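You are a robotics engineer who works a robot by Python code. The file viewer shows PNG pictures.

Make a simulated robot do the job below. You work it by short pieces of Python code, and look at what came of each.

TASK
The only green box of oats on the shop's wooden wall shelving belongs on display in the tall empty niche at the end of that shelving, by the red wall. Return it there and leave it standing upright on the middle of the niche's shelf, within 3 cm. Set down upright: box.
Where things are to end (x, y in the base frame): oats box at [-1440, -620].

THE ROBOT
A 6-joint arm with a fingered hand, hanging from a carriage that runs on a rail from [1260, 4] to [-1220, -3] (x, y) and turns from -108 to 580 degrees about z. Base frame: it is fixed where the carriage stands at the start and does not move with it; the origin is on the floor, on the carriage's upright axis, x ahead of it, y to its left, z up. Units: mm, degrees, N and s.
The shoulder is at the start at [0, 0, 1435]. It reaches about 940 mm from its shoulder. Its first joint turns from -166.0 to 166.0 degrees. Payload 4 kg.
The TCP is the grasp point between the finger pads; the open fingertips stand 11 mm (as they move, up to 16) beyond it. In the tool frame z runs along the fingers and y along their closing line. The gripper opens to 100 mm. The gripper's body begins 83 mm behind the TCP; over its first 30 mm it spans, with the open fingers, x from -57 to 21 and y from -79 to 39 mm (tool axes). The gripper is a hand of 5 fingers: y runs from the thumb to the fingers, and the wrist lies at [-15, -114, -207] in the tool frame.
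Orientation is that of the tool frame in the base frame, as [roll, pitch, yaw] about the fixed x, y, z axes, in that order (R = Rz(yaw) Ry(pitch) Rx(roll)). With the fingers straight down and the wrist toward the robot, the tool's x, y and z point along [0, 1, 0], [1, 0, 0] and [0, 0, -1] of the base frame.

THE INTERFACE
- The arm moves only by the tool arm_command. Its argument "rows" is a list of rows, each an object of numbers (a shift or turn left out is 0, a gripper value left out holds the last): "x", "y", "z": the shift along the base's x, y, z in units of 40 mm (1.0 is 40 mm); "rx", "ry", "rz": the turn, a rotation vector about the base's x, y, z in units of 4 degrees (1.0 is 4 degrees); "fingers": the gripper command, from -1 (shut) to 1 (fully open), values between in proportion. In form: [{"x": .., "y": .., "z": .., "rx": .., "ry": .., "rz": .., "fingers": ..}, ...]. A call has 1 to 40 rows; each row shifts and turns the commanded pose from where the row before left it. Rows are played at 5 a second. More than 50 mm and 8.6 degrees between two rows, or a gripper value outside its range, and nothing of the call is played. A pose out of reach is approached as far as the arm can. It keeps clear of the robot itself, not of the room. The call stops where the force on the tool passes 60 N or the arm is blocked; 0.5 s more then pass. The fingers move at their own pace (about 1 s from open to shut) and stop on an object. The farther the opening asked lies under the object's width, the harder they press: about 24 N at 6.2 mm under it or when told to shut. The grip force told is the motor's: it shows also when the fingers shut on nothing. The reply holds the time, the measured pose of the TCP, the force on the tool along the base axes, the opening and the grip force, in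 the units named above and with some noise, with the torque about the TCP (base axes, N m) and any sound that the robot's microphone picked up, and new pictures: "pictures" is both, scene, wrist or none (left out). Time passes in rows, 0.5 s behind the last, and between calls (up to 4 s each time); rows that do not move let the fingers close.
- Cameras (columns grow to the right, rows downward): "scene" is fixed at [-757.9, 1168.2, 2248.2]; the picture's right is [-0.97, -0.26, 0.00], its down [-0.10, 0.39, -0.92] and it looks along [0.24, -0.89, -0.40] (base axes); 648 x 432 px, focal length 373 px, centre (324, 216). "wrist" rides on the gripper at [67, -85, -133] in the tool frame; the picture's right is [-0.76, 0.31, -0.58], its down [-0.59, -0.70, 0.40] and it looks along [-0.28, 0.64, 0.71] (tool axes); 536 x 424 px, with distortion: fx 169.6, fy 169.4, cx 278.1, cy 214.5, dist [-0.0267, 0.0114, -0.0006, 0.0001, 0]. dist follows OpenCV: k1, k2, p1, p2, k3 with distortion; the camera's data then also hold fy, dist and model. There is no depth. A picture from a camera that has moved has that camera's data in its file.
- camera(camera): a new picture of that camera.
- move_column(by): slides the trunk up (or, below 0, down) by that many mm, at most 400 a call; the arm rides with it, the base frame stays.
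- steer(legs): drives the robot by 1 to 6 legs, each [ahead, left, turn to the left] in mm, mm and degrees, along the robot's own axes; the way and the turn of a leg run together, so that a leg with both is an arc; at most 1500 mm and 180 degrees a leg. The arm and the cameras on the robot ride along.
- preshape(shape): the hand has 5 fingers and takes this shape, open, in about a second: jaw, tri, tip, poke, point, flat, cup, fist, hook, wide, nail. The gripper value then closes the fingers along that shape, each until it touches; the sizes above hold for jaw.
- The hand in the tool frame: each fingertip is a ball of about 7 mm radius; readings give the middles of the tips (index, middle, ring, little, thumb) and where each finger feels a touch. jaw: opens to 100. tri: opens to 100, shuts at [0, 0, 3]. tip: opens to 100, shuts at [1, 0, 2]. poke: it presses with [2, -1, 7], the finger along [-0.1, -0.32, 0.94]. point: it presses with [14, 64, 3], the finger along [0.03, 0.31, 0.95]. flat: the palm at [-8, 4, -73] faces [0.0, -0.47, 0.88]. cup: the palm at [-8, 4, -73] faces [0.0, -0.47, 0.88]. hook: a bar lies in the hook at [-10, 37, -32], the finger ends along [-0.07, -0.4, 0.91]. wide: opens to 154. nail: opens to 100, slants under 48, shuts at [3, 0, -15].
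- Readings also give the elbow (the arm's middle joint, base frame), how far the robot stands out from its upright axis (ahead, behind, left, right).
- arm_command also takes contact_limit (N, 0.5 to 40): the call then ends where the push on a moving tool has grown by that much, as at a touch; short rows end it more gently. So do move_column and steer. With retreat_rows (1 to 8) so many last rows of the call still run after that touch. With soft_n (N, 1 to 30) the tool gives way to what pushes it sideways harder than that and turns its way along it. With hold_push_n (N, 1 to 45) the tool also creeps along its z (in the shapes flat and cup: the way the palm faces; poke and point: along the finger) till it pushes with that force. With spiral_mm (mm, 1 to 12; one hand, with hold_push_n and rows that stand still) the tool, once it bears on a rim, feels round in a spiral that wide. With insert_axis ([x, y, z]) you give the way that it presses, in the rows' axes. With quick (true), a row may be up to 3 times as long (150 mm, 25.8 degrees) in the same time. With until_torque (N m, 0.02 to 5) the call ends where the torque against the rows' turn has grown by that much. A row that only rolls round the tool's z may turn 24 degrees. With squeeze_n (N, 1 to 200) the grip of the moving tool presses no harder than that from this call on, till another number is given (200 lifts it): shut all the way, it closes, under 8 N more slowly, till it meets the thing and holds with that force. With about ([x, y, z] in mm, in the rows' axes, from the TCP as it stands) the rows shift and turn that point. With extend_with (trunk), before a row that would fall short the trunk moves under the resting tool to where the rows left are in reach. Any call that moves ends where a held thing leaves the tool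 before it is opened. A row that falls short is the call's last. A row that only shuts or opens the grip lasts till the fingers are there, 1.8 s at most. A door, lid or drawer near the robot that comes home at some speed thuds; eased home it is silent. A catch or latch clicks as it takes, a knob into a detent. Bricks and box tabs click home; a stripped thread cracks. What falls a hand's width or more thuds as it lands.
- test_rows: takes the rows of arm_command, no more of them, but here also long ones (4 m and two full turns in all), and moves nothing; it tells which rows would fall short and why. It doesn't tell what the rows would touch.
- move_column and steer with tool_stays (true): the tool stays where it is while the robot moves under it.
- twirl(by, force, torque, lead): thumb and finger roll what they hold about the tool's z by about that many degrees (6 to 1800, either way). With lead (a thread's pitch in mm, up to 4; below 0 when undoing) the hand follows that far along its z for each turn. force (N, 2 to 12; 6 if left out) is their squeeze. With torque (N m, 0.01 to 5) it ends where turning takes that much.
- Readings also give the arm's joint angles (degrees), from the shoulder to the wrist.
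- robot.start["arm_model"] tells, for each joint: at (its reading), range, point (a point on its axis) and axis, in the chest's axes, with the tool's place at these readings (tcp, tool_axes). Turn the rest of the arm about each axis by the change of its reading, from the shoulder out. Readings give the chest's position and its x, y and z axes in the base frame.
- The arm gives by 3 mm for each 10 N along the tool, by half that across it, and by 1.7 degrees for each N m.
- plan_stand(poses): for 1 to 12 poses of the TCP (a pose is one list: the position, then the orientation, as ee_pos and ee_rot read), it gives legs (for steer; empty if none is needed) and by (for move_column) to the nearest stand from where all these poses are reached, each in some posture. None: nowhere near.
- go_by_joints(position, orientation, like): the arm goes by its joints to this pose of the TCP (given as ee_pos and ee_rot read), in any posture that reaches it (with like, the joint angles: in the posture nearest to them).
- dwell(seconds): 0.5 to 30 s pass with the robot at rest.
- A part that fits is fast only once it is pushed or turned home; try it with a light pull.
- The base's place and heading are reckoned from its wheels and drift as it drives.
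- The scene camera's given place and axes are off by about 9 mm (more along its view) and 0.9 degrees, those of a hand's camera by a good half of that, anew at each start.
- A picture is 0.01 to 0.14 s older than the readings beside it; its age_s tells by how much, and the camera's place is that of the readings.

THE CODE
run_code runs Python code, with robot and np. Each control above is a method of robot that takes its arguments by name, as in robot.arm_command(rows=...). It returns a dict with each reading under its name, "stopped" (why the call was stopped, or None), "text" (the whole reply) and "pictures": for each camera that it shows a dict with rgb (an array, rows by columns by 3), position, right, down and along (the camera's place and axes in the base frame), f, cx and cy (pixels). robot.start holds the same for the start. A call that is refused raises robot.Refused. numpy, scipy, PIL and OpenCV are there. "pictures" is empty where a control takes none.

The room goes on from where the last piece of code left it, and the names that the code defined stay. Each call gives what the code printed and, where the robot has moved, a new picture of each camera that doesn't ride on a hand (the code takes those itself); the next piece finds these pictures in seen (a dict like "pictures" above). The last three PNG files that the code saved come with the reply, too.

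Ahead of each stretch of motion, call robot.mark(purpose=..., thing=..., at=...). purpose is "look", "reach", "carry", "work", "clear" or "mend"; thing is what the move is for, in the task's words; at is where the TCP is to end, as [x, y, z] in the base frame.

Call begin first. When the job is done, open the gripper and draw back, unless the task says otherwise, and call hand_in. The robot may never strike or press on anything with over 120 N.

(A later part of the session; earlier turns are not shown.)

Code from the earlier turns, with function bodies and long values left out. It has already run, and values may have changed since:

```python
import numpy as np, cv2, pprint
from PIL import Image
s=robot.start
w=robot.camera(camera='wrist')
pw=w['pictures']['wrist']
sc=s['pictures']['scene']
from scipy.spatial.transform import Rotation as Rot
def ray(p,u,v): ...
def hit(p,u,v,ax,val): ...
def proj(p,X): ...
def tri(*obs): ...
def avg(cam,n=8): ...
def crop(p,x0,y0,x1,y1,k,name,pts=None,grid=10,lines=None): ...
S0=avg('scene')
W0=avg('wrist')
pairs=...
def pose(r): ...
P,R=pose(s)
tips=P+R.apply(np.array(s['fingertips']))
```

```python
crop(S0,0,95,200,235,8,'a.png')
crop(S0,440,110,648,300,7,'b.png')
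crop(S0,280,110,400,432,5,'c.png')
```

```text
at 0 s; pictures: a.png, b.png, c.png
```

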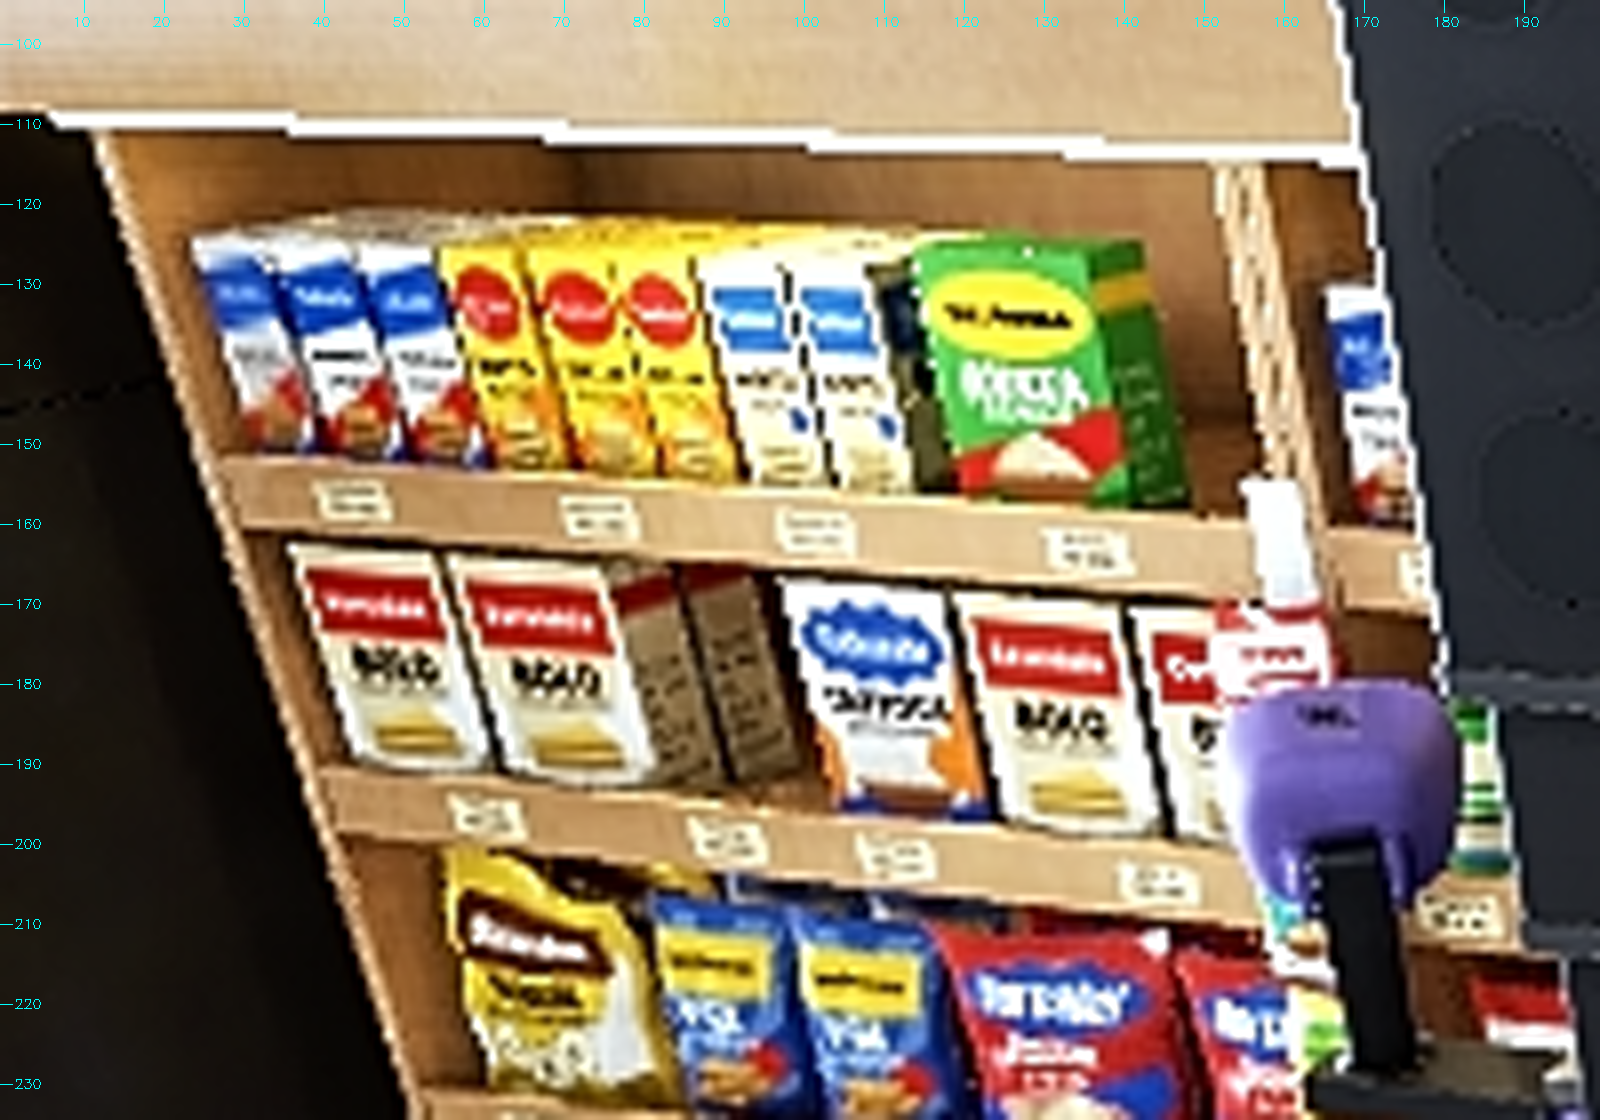

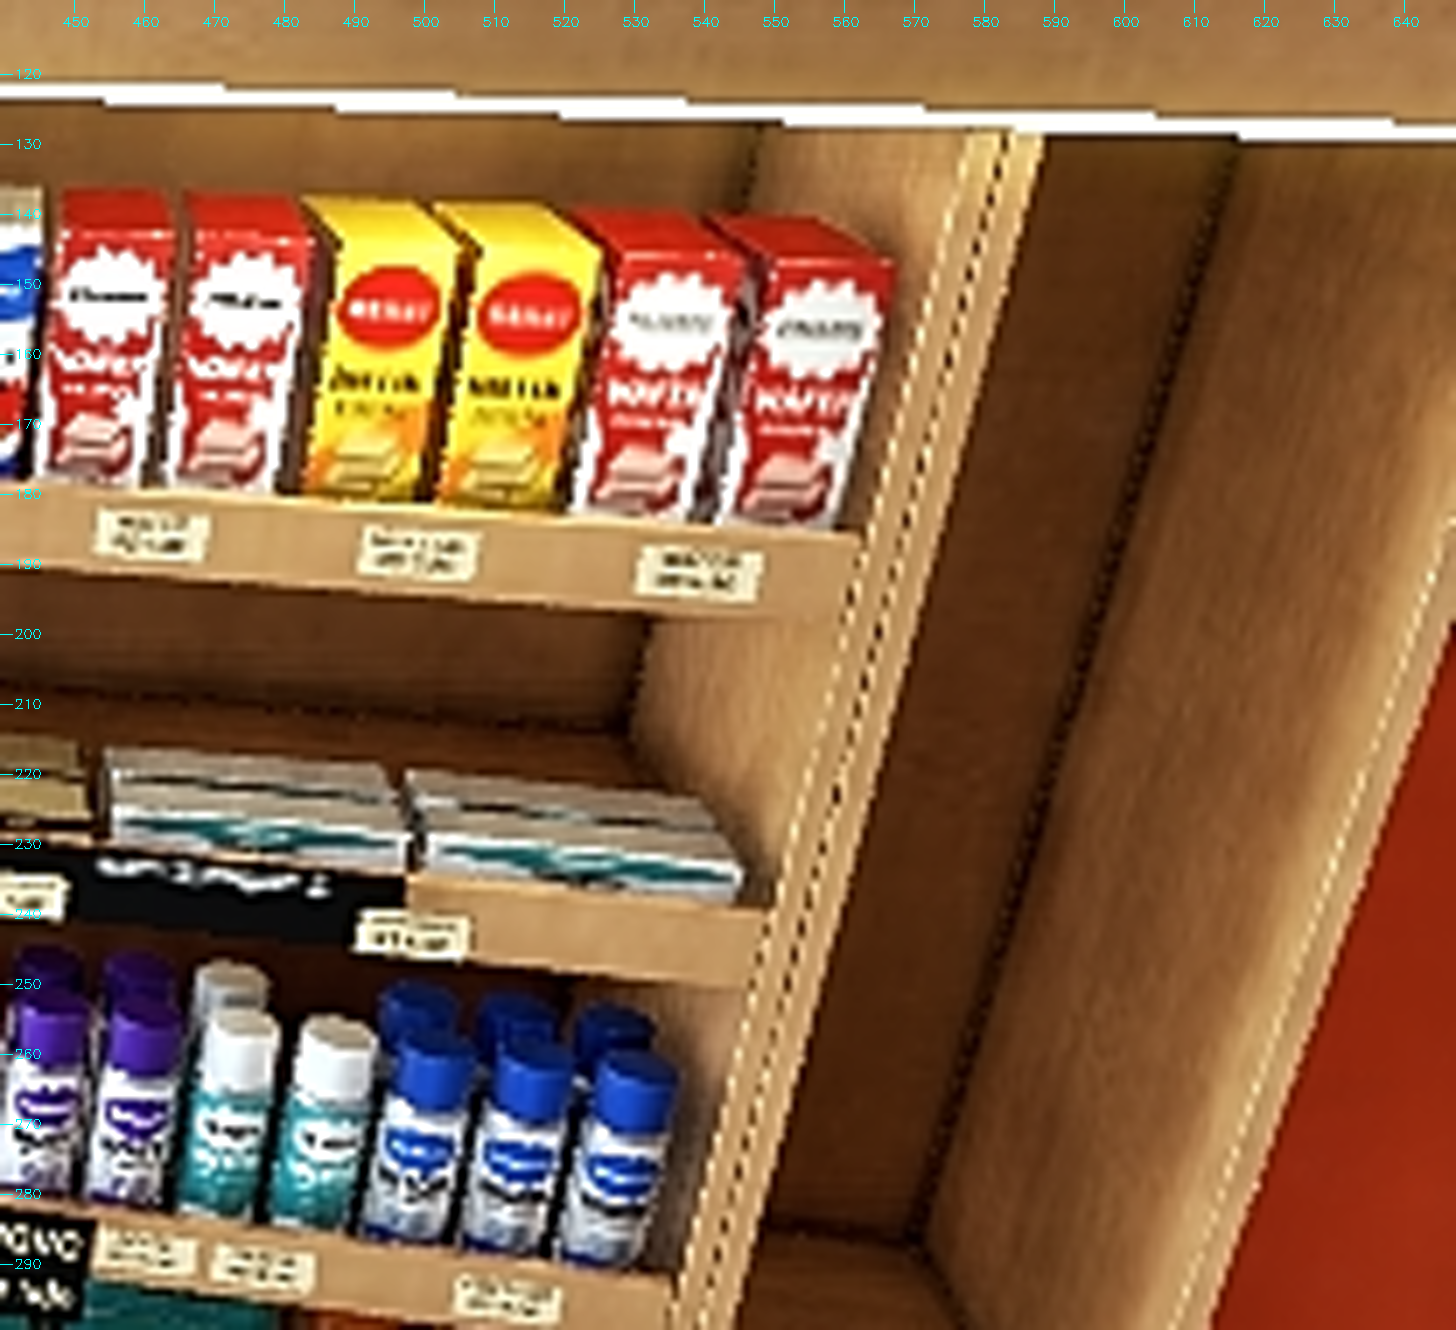

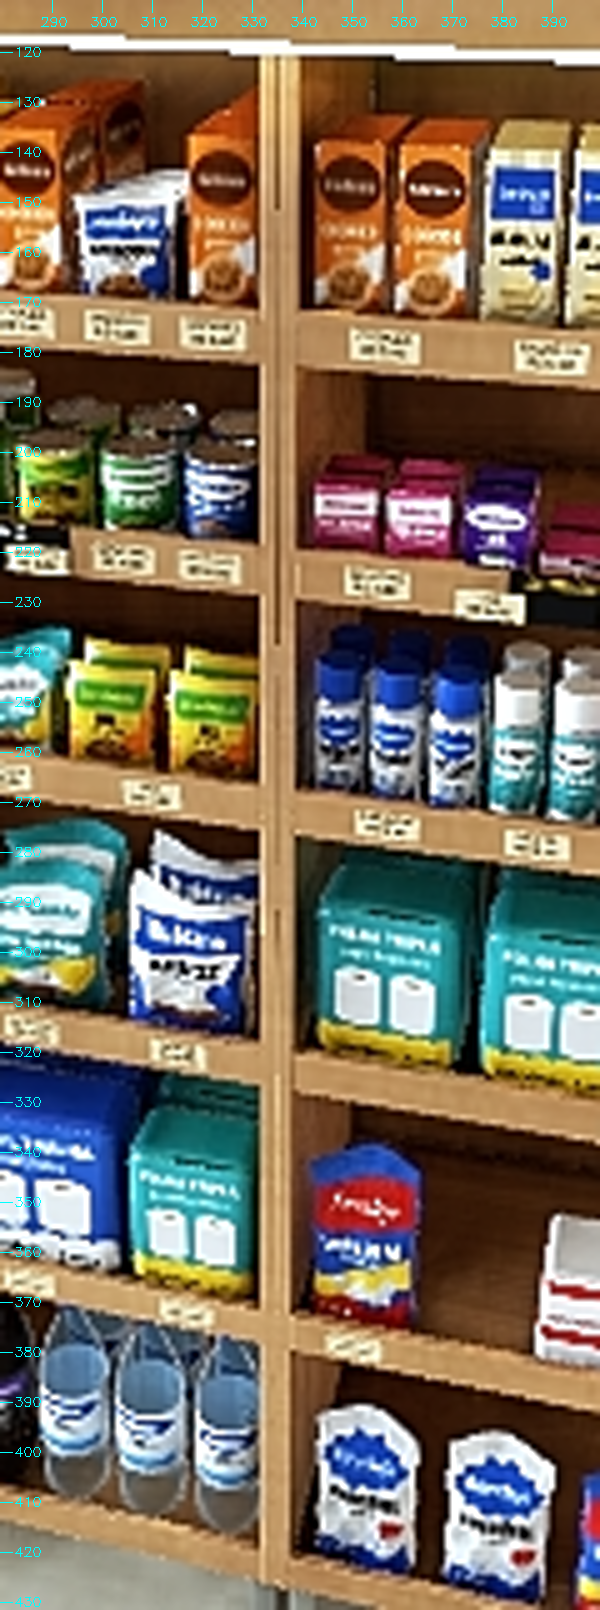

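```python
from scipy.optimize import least_squares
def corr(p,rv,dt,local=False):
    q=dict(p)
    A=np.stack([p['right'],p['down'],p['along']],1)
    u,_,vt=np.linalg.svd(A);A=u@vt
    A2=A@Rot.from_rotvec(np.radians(rv)).as_matrix()
    q['right'],q['down'],q['along']=A2.T
    q['position']=np.array(p['position'])+A@np.array(dt)
    return q
V=[((11,111),(94,369)),((154.5,116),(204.5,394)),((335,122),(334.8,425)),((583,129),(508.5,424)),((646,188),(561,426))]
H=[((35.7,111),(616.5,129)),((27,151.5),(562,186)),((94,370.5),(331,424))]
front=[((475.5,109),(66.6,236.3)),((515.5,133),(97.7,240.3)),((456,107),(54.3,238.3)),((474,96),(52.7,230.3)),((386,171),(90,282.7)),((294,369),(209,350)),((251,328),(204.7,394.5)),((378,155),(68.5,281.3)),((388,149),(66.5,275.2))]
floor=[((271,191),(57.7,402)),((242,333.5),(213,405.5)),((246,324),(207,404)),((285.5,221),(105.3,379.3)),((270,262),(154,391.5))]
def res0(x):
    S=corr(S0,x[0:3],x[3:6]);W=corr(W0,x[6:9],x[9:12]);yf=x[12];a=np.radians(x[13])
    r=list(x[0:3]/0.7)+list(x[3:6]/8)+list(x[6:9]/0.4)+list(x[9:12]/4)+[(x[13]-0.16)/0.1]
    ex=np.array([np.cos(a),np.sin(a),0]);ey=np.array([-np.sin(a),np.cos(a),0])
    for L,d in [(l,np.array([0,0,1.])) for l in V]+[(l,ex) for l in H]:
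        n=np.cross(ray(S,*L[0])[1],ray(S,*L[1])[1]);n/=np.linalg.norm(n);r.append(n@d/0.003)
    r+=list((proj(S,tips[[0,4]])-np.array([[127,338],[147.8,342]])).ravel()/0.7)
    for w,sc in front:
        o,d=ray(S,*sc);t=(yf-o@ey)/(d@ey);r+=list((proj(W,o+t*d)[0]-w)/1.2)
    for w,sc in floor:
        r+=list((proj(W,hit(S,*sc,2,0))[0]-w)/1.2)
    return np.array(r)
x0=np.zeros(14);x0[12]=-430
f=least_squares(res0,x0,loss='soft_l1');print(f.x.round(2));print(f.fun.round(1))
cov=np.linalg.inv(f.jac.T@f.jac);print(np.sqrt(np.diag(cov)).round(2))
SC=corr(S0,f.x[:3],f.x[3:6]);yf=f.x[12]
for name,(u,v) in dict(nicheFL=(537.5,322),nicheFR=(595,329.7),led=(132,114),lipbox=(141,158.3),lipbot=(141,168.5),postL=(151.5,116),postR=(157,116),leftend=(13,112)).items():
    print(name,hit(SC,u,v,1,yf).round())
zn=hit(SC,595,329.7,1,yf)[2];print('BR',hit(SC,570.5,287,2,zn))
for name,(u,v) in dict(boxTL=(113.7,125.7),boxTR=(135.3,126.7),boxBR=(140.7,157.5),boxBL=(119.7,156),nbTR=(107.5,127.7),nbBR=(113.5,155.7)).items():
    print(name,[hit(SC,u,v,1,yf-d).round() for d in(20,40)])
```

```text
[ 6.8000e-01 -6.0000e-02  5.2000e-01 -3.2600e+00  1.4100e+00 -2.4000e+00
 -2.0000e-02 -8.0000e-02  8.0000e-02 -8.1000e-01  1.7000e-01  4.7000e-01
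 -4.3223e+02  1.8000e-01]
[ 1.  -0.1  0.7 -0.4  0.2 -0.3 -0.  -0.2  0.2 -0.2  0.   0.1  0.2  0.9
  0.3 -0.7 -1.5  3.1  0.1  0.1 -0.9  0.2  0.2 -0.4  0.  -0.2 -0.3 -0.8
  0.2 -1.  -0.2  1.2 -1.3  0.3  0.3  0.6  0.2 -1.1 -0.1  1.3  0.5  0.3
  0.8 -0.1  1.   0.1 -0.4 -0.3  0.1  0.2 -0.3 -0.4 -0.4]
[0.15 0.18 0.1  6.93 5.41 7.43 0.21 0.24 0.22 3.5  3.38 3.7  5.11 0.1 ]
nicheFL [-1342.  -432.  1116.]
nicheFR [-1574.  -432.  1119.]
led [ 664. -432. 2001.]
lipbox [ 664. -432. 1776.]
lipbot [ 677. -432. 1720.]
postL [ 552. -432. 1994.]
postR [ 520. -432. 1995.]
leftend [1443. -432. 1992.]
BR [-1580.21595251  -782.85890237  1119.29468444]
boxTL [array([ 810., -452., 1935.]), array([ 830., -472., 1932.])]
boxTR [array([ 677., -452., 1935.]), array([ 695., -472., 1931.])]
boxBR [array([ 683., -452., 1774.]), array([ 700., -472., 1768.])]
boxBL [array([ 816., -452., 1775.]), array([ 835., -472., 1769.])]
nbTR [array([ 853., -452., 1924.]), array([ 872., -472., 1920.])]
nbBR [array([ 856., -452., 1774.]), array([ 876., -472., 1769.])]
at 0 s; pictures: none, as the robot has not moved
```

```python
am=s['arm_model'];Q0=np.array(am['at']);PT=np.array(am['point']);AX=np.array(am['axis']);RG=np.array(am['range'])
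T0=np.array(am['tcp']);R0=np.array(am['tool_axes']).T
u,_,vt=np.linalg.svd(R0);R0=u@vt
act=[0,1,3,4,5,6]
def fk(q,base=(0,0,0,1435.5)):
    Rm=Rot.from_euler('z',base[2],degrees=True).as_matrix();t=np.array([base[0],base[1],base[3]],float);pts=[];axs=[]
    for i in act:
        pts.append(Rm@PT[i]+t);a=AX[i]/np.linalg.norm(AX[i]);axs.append(Rm@a)
        Ri=Rot.from_rotvec(a*np.radians(q[i]-Q0[i])).as_matrix()
        t=t+Rm@(PT[i]-Ri@PT[i]);Rm=Rm@Ri
    return Rm@T0+t,Rm@R0,np.array(pts),np.array(axs)
def ik(P,Rm,base,q0):
    def r(x):
        q=np.zeros(7);q[act]=x;p,Rr,_,_=fk(q,base)
        return np.r_[p-P,200*Rot.from_matrix(Rr@Rm.T).as_rotvec()]
    x0=np.clip(np.array(q0,float)[act],RG[act,0]+1e-3,RG[act,1]-1e-3)
    f=least_squares(r,x0,bounds=(RG[act,0],RG[act,1]))
    q=np.zeros(7);q[act]=f.x
    return q,np.linalg.norm(f.fun)
def allik(P,Rm,base,n=25):
    rng=np.random.default_rng(0);out=[]
    for i in range(n):
        q,e=ik(P,Rm,base,rng.uniform(RG[:,0],RG[:,1]))
        if e<1 and not any(np.abs(q-o).max()<2 for o in out): out.append(q)
    return out
def Rg(yaw=0,pitch=0):
    # tool x up, y=-X, z=-Y; yaw about base z; pitch>0: fingers point down
    B=np.array([[0,0,1],[-1,0,0],[0,-1,0]],float).T
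    return (Rot.from_euler('z',yaw,degrees=True)*Rot.from_euler('x',pitch,degrees=True)).as_matrix()@B
np.set_printoptions(precision=1,suppress=True,linewidth=160)
print(Rg(0,10))
for bx in(450,600,900,1000,1100,1200):
  for hd in(-90,):
    for q in allik(np.array([752,-485,1855.]),Rg(5),(bx,3,hd,1640)):
        print(bx,hd,q,fk(q,(bx,3,hd,1640))[2][2:5].round().tolist())
print('niche')
for bx in(-1000,-1100,-1200):
  for h in (1200,1400,1640):
    for q in allik(np.array([-1440,-615,1225.]),Rg(18),(bx,-3,-90,h),12):
        print(bx,h,q,fk(q,(bx,-3,-90,h))[2][2:5].round().tolist())
```

```text
[[ 0.  -1.   0. ]
 [-0.2  0.  -1. ]
 [ 1.   0.  -0.2]]
900 -90 [  19.3   67.4    0.   134.5  -31.1 -115.   118.7] [[782.0, -334.0, 1532.0], [801.0, -279.0, 1778.0], [847.0, -269.0, 1840.0]]
1000 -90 [  30.7   64.3    0.   129.1   -5.7 -103.4   95.5] [[821.0, -299.0, 1513.0], [832.0, -280.0, 1764.0], [848.0, -269.0, 1840.0]]
1100 -90 [ 35.5  66.5   0.  118.1  37.5 -95.7  52.7] [[894.0, -286.0, 1526.0], [884.0, -300.0, 1778.0], [848.0, -269.0, 1840.0]]
1200 -90 [ 62.2  75.1   0.   97.8 -78.  -59.  166.1] [[874.0, -169.0, 1581.0], [814.0, -200.0, 1824.0], [848.0, -269.0, 1840.0]]
niche
-1000 1200 [ 51.9  52.5   0.   86.6 -44.6 -39.4 122.1] [[-1250.0, -199.0, 1004.0], [-1401.0, -317.0, 1168.0], [-1395.0, -383.0, 1210.0]]
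-1000 1400 [ 50.7  35.    0.   78.8 -34.  -20.  103. ] [[-1189.0, -157.0, 1118.0], [-1377.0, -311.0, 1184.0], [-1395.0, -383.0, 1210.0]]
-1100 1200 [ 44.2  45.2   0.  104.2 -42.7 -51.1 125.7] [[-1302.0, -211.0, 965.0], [-1413.0, -325.0, 1161.0], [-1395.0, -383.0, 1210.0]]
-1100 1400 [ 42.   24.3   0.   96.8 -26.4 -28.4 103.3] [[-1225.0, -142.0, 1077.0], [-1381.0, -315.0, 1174.0], [-1395.0, -383.0, 1210.0]]
-1100 1640 [ 41.5  21.7   0.   57.2 -22.9  10.3  85.7] [[-1214.0, -132.0, 1309.0], [-1371.0, -310.0, 1224.0], [-1395.0, -383.0, 1210.0]]
-1200 1200 [ 32.6  39.1   0.  117.1 -30.9 -62.8 118.1] [[-1342.0, -225.0, 935.0], [-1415.0, -338.0, 1149.0], [-1395.0, -383.0, 1210.0]]
-1200 1400 [ 29.5  16.    0.  109.  -12.8 -34.4  97.3] [[-1268.0, -123.0, 1054.0], [-1380.0, -320.0, 1166.0], [-1395.0, -383.0, 1210.0]]
-1200 1640 [ 29.1  10.8   0.   73.  -10.1   6.1  88.9] [[-1252.0, -96.0, 1282.0], [-1370.0, -309.0, 1218.0], [-1395.0, -383.0, 1210.0]]
at 0 s; pictures: none, as the robot has not moved
```

```python
robot.mark(purpose='reach',thing='green box of oats',at=[752,-485,1855])
r=robot.preshape(shape='wide');print(r['text'])
S1=avg('scene',4);W1=avg('wrist',4)
crop(S1,110,290,180,360,14,'a.png');crop(W1,180,120,536,424,3,'b.png',grid=20)
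print('fridge',hit(SC,57.7,402,2,0),'head',[hit(SC,u,v,1,0).round() for u,v in((154,192),(167,181),(167,208),(165,228),(180,195))])
for bx in(950,1000,1050,1100,1150,1200,1250):
    q=np.array([125,66,0,120,20,-95,60.])
    for P in([752,-485,1855],[752,-485,1905],[752,-400,1905],[752,-330,1905],[752,-330,1855],[752,-280,1855]):
        q,e=ik(np.array(P,float),Rg(7),(bx,3,0,1645),q);print(bx,P,q,round(e,1),fk(q,(bx,3,0,1645))[2][2].round())
```

```text
time: 0.9
ee_pos: [518.2, 1.1, 980.8]
ee_rot: [179.8, 0.0, 90.0]
force: [0.1, -0.2, 0.9]
torque: [-0.02, 0.02, 0.01]
gripper_width: 151.3
grip_force: 0.0
shape: wide
fingertips: [[5.7, 82.6, -19.2], [-11.0, 81.0, -13.5], [-28.3, 81.8, -16.2], [-45.9, 72.4, -38.6], [0.2, -83.7, -13.3]]
joint angles: [5.4, 9.4, 0.0, 107.6, -18.2, -79.7, 13.6]
elbow: [96.9, -7.0, 1073.2]
trunk travel left (down, up): [-387.0, 213.0]
robot x, y, heading: [-3.4, -1.7, 0.0]
stands out: [609.0, 94.0, 94.0, 116.0]
chest position: [-0.6, -0.7, 1435.5]
chest axes: [[1.0, 0.0, 0.0], [0.0, 1.0, 0.0], [0.0, 0.0, 1.0]]
fridge [1603.8 -211.9    0. ] head [array([ 253.,    0., 1769.]), array([ 184.,    0., 1820.]), array([ 206.,    0., 1706.]), array([ 234.,    0., 1615.]), array([ 136.,    0., 1766.])]
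950 [752, -485, 1855] [ 115.9   64.3    0.   133.   -13.6 -107.8  103. ] 0.0 [ 797. -313. 1518.]
950 [752, -485, 1905] [ 115.6   72.8    0.   127.2  -12.6 -110.4  101.9] 0.0 [ 792. -327. 1571.]
950 [752, -400, 1905] [ 120.5   71.5    0.   139.3    2.  -115.    88.4] 23.4 [ 765. -311. 1563.]
950 [752, -330, 1905] [ 125.7   70.1    0.   147.    11.9 -115.    80.8] 53.4 [ 739. -291. 1554.]
950 [752, -330, 1855] [ 126.    65.4    0.   147.    16.  -115.    76.1] 58.1 [ 742. -283. 1525.]
950 [752, -280, 1855] [ 130.7   67.2    0.   147.    26.4 -115.    67.3] 93.7 [ 718. -268. 1536.]
1000 [752, -485, 1855] [ 120.4   63.4    0.   129.4    1.6 -102.8   88.4] 0.0 [ 824. -298. 1512.]
1000 [752, -485, 1905] [ 120.4   71.7    0.   123.8    1.5 -105.5   88.6] 0.0 [ 816. -311. 1564.]
1000 [752, -400, 1905] [ 126.1   72.7    0.   134.7   13.7 -115.    77.9] 12.0 [ 785. -292. 1570.]
1000 [752, -330, 1905] [ 131.5   70.2    0.   143.6   21.8 -115.    72.4] 42.2 [ 760. -268. 1555.]
1000 [752, -330, 1855] [ 131.7   63.7    0.   147.    24.7 -115.    69. ] 36.9 [ 768. -258. 1514.]
1000 [752, -280, 1855] [ 136.4   65.     0.   147.    34.5 -115.    60.8] 68.6 [ 745. -240. 1522.]
1050 [752, -485, 1855] [123.2  63.9   0.  124.5  21.2 -99.   69. ] 0.0 [ 858. -290. 1515.]
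1050 [752, -485, 1905] [ 123.7   71.9    0.   119.    19.  -101.5   71.4] 0.0 [ 848. -300. 1565.]
1050 [752, -400, 1905] [ 131.3   74.1    0.   128.8   27.2 -115.    65.1] 1.8 [ 808. -273. 1580.]
1050 [752, -330, 1905] [ 136.6   71.4    0.   137.7   32.9 -115.    62. ] 32.4 [ 786. -247. 1562.]
1050 [752, -330, 1855] [ 136.7   63.8    0.   143.4   34.6 -115.    60. ] 26.3 [ 795. -237. 1515.]
1050 [752, -280, 1855] [ 141.2   63.     0.   147.    40.4 -115.    56.1] 48.1 [ 779. -215. 1510.]
1100 [752, -485, 1855] [125.1  67.2   0.  117.5  47.7 -97.   42.5] 0.0 [ 895. -289. 1536.]
1100 [752, -485, 1905] [125.9  74.3   0.  112.2  42.6 -98.8  47.8] 0.0 [ 884. -295. 1581.]
1100 [752, -400, 1905] [ 135.2   75.     0.   122.1   42.7 -112.7   49.6] 0.0 [ 839. -257. 1585.]
1100 [752, -330, 1905] [ 141.    73.1    0.   130.6   44.7 -115.    50. ] 24.5 [ 815. -227. 1573.]
1100 [752, -330, 1855] [ 141.2   65.7    0.   136.1   47.  -115.    47.4] 19.7 [ 824. -219. 1526.]
1100 [752, -280, 1855] [ 145.4   63.7    0.   141.8   49.3 -115.    47.2] 40.4 [ 812. -195. 1514.]
1150 [752, -485, 1855] [128.1  74.6   0.  106.1  84.  -98.1   6. ] 0.7 [ 923. -286. 1582.]
1150 [752, -485, 1905] [128.3  81.2   0.  100.4  79.5 -98.4  10.6] 0.0 [ 919. -289. 1625.]
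1150 [752, -400, 1905] [ 138.4   77.3    0.   113.4   60.8 -111.2   30.9] 0.0 [ 873. -243. 1600.]
1150 [752, -330, 1905] [ 144.8   75.3    0.   122.1   57.7 -115.    36.3] 19.1 [ 849. -209. 1587.]
1150 [752, -330, 1855] [ 144.9   68.     0.   127.6   60.4 -115.    33.3] 15.9 [ 857. -203. 1541.]
1150 [752, -280, 1855] [ 148.9   65.9    0.   133.5   60.  -115.    35.6] 36.0 [ 847. -180. 1528.]
1200 [752, -485, 1855] [131.7  78.1   0.   98.2  84.  -99.3   5.3] 21.7 [ 953. -274. 1605.]
1200 [752, -485, 1905] [131.7  85.2   0.   91.6  84.  -99.3   5.5] 20.5 [ 952. -275. 1651.]
1200 [752, -400, 1905] [ 141.9   81.7    0.   101.3   82.6 -112.1    8. ] 0.0 [ 907. -227. 1629.]
1200 [752, -330, 1905] [ 147.9   78.2    0.   112.    71.8 -115.    20.9] 17.3 [ 886. -194. 1606.]
1200 [752, -330, 1855] [ 148.    71.1    0.   117.7   74.3 -115.    18.1] 15.9 [ 892. -189. 1560.]
1200 [752, -280, 1855] [ 151.9   68.8    0.   124.1   70.9 -115.    23.1] 34.4 [ 883. -167. 1546.]
1250 [752, -485, 1855] [134.6  81.7   0.   90.1  84.  -99.3   4.5] 44.9 [ 988. -263. 1628.]
1250 [752, -485, 1905] [134.3  88.4   0.   84.   84.  -98.7   4.9] 45.4 [ 990. -263. 1672.]
1250 [752, -400, 1905] [ 144.1   85.3    0.    92.3   84.  -111.1    4.8] 22.2 [ 948. -216. 1652.]
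1250 [752, -330, 1905] [ 150.5   82.1    0.   100.5   84.  -115.     6.7] 20.7 [ 926. -181. 1631.]
1250 [752, -330, 1855] [ 150.5   74.9    0.   107.    84.  -115.     6.3] 21.0 [ 930. -178. 1585.]
1250 [752, -280, 1855] [ 154.3   72.4    0.   113.3   82.  -115.    10.1] 35.9 [ 921. -156. 1569.]
at 1 s; pictures: scene, a.png, b.png
```

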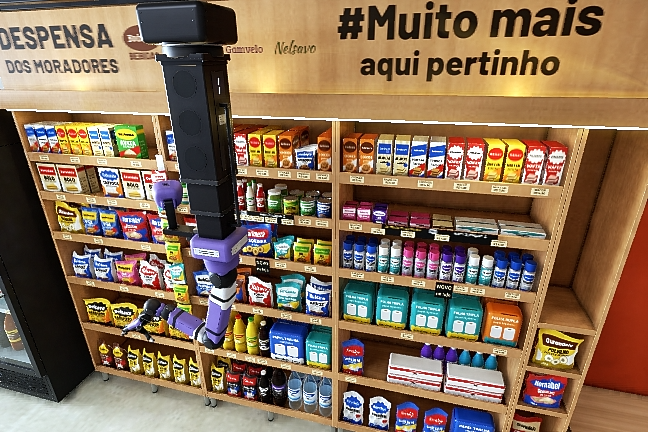

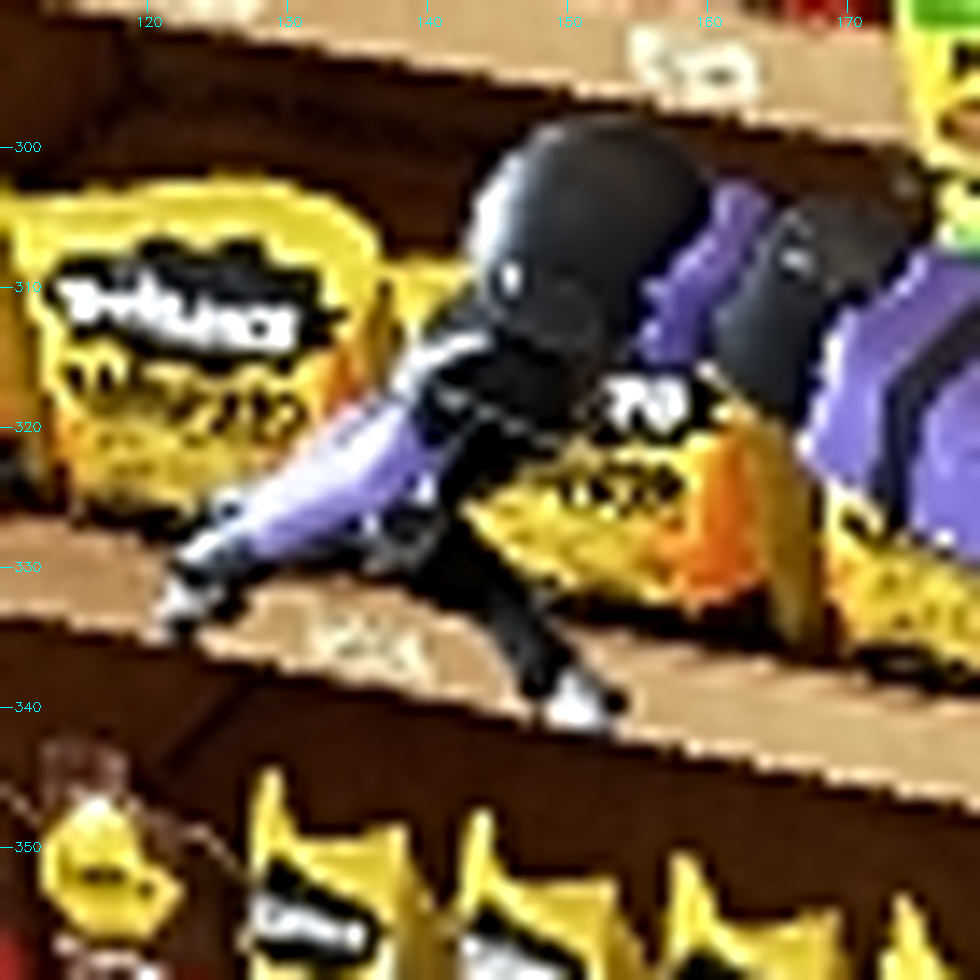

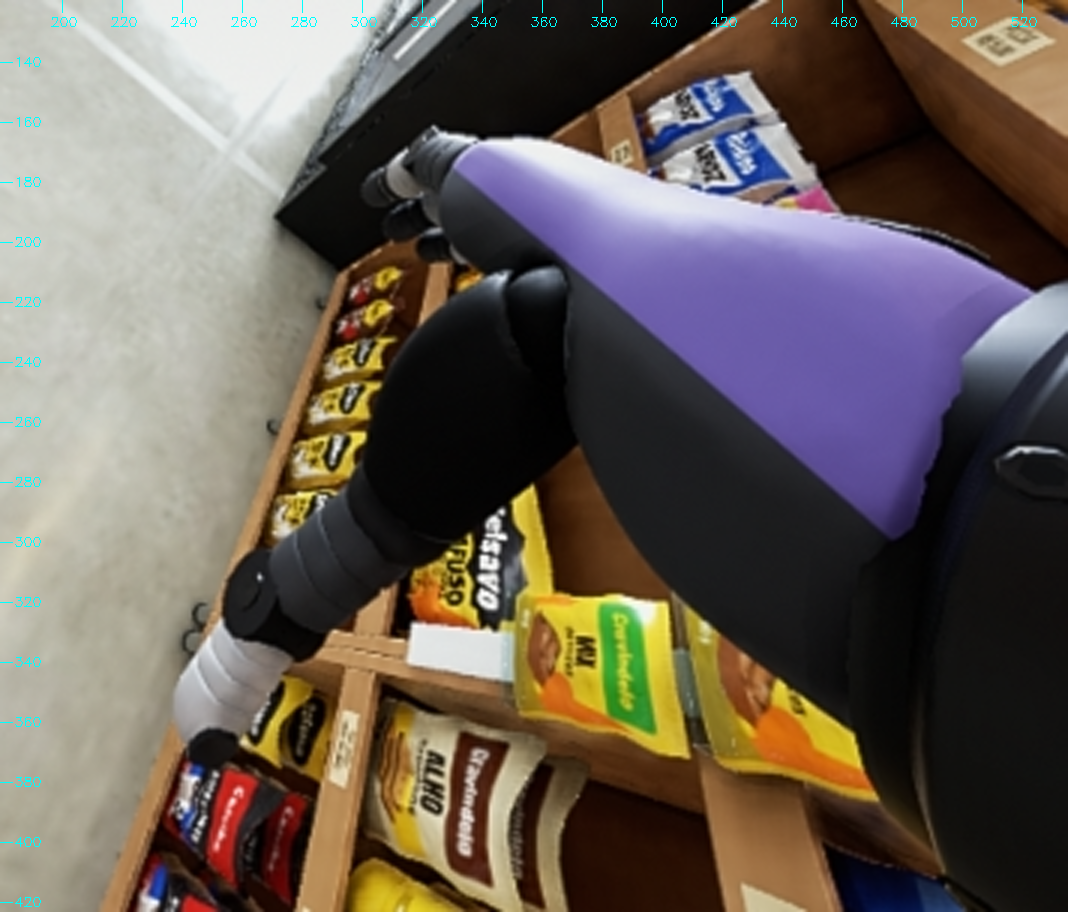

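```python
def totool(p,r):
    P,R=pose(r);q=dict(p);q['position']=R.inv().apply(p['position']-P)
    for k in('right','down','along'):q[k]=R.inv().apply(p[k])
    return q
WT0=totool(W0,s);WT1=totool(W1,r);ST=totool(SC,r)
print(WT0['position'],WT1['position'])
tipsW=np.array(r['fingertips'])
print('jaw IP',hit(WT0,258.5,305,0,9),'wide IP',hit(WT1,262,317,0,9))
crop(dict(W0),230,150,400,380,5,'a.png',grid=20,pts=proj(WT0,np.array(s['fingertips'])))
crop(dict(W1),230,150,400,380,5,'b.png',grid=20,pts=proj(WT1,tipsW))
# orthographic view of the hand from the scene camera on the plane x_tool=0
def ortho(p,img,x=0,k=4):
    ys=np.arange(-200,120,1/k);zs=np.arange(-270,30,1/k);Y,Z=np.meshgrid(ys,zs)
    uv=proj(p,np.stack([np.full(Y.size,x),Y.ravel(),Z.ravel()],1)).astype(np.float32).reshape(*Y.shape,2)
    im=cv2.remap(img,uv[...,0],uv[...,1],cv2.INTER_CUBIC)
    for y in range(-200,120,20): cv2.line(im,((y+200)*k,0),((y+200)*k,im.shape[0]),(0,255,255),1);cv2.putText(im,str(y),((y+200)*k,15),0,.45,(255,255,255),1)
    for z in range(-260,30,20): cv2.line(im,(0,(z+270)*k),(im.shape[1],(z+270)*k),(0,255,255),1);cv2.putText(im,str(z),(0,(z+270)*k),0,.45,(255,255,255),1)
    return im
Image.fromarray(ortho(WT1,W1['rgb'],3)).save('c.png')
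```

```text
[  68.6  -84.8 -134.8] [  68.6  -84.8 -134.8]
jaw IP [  9.  -58.9 -19.1] wide IP [  9.  -66.2 -29.2]
at 1 s; pictures: a.png, b.png, c.png
```

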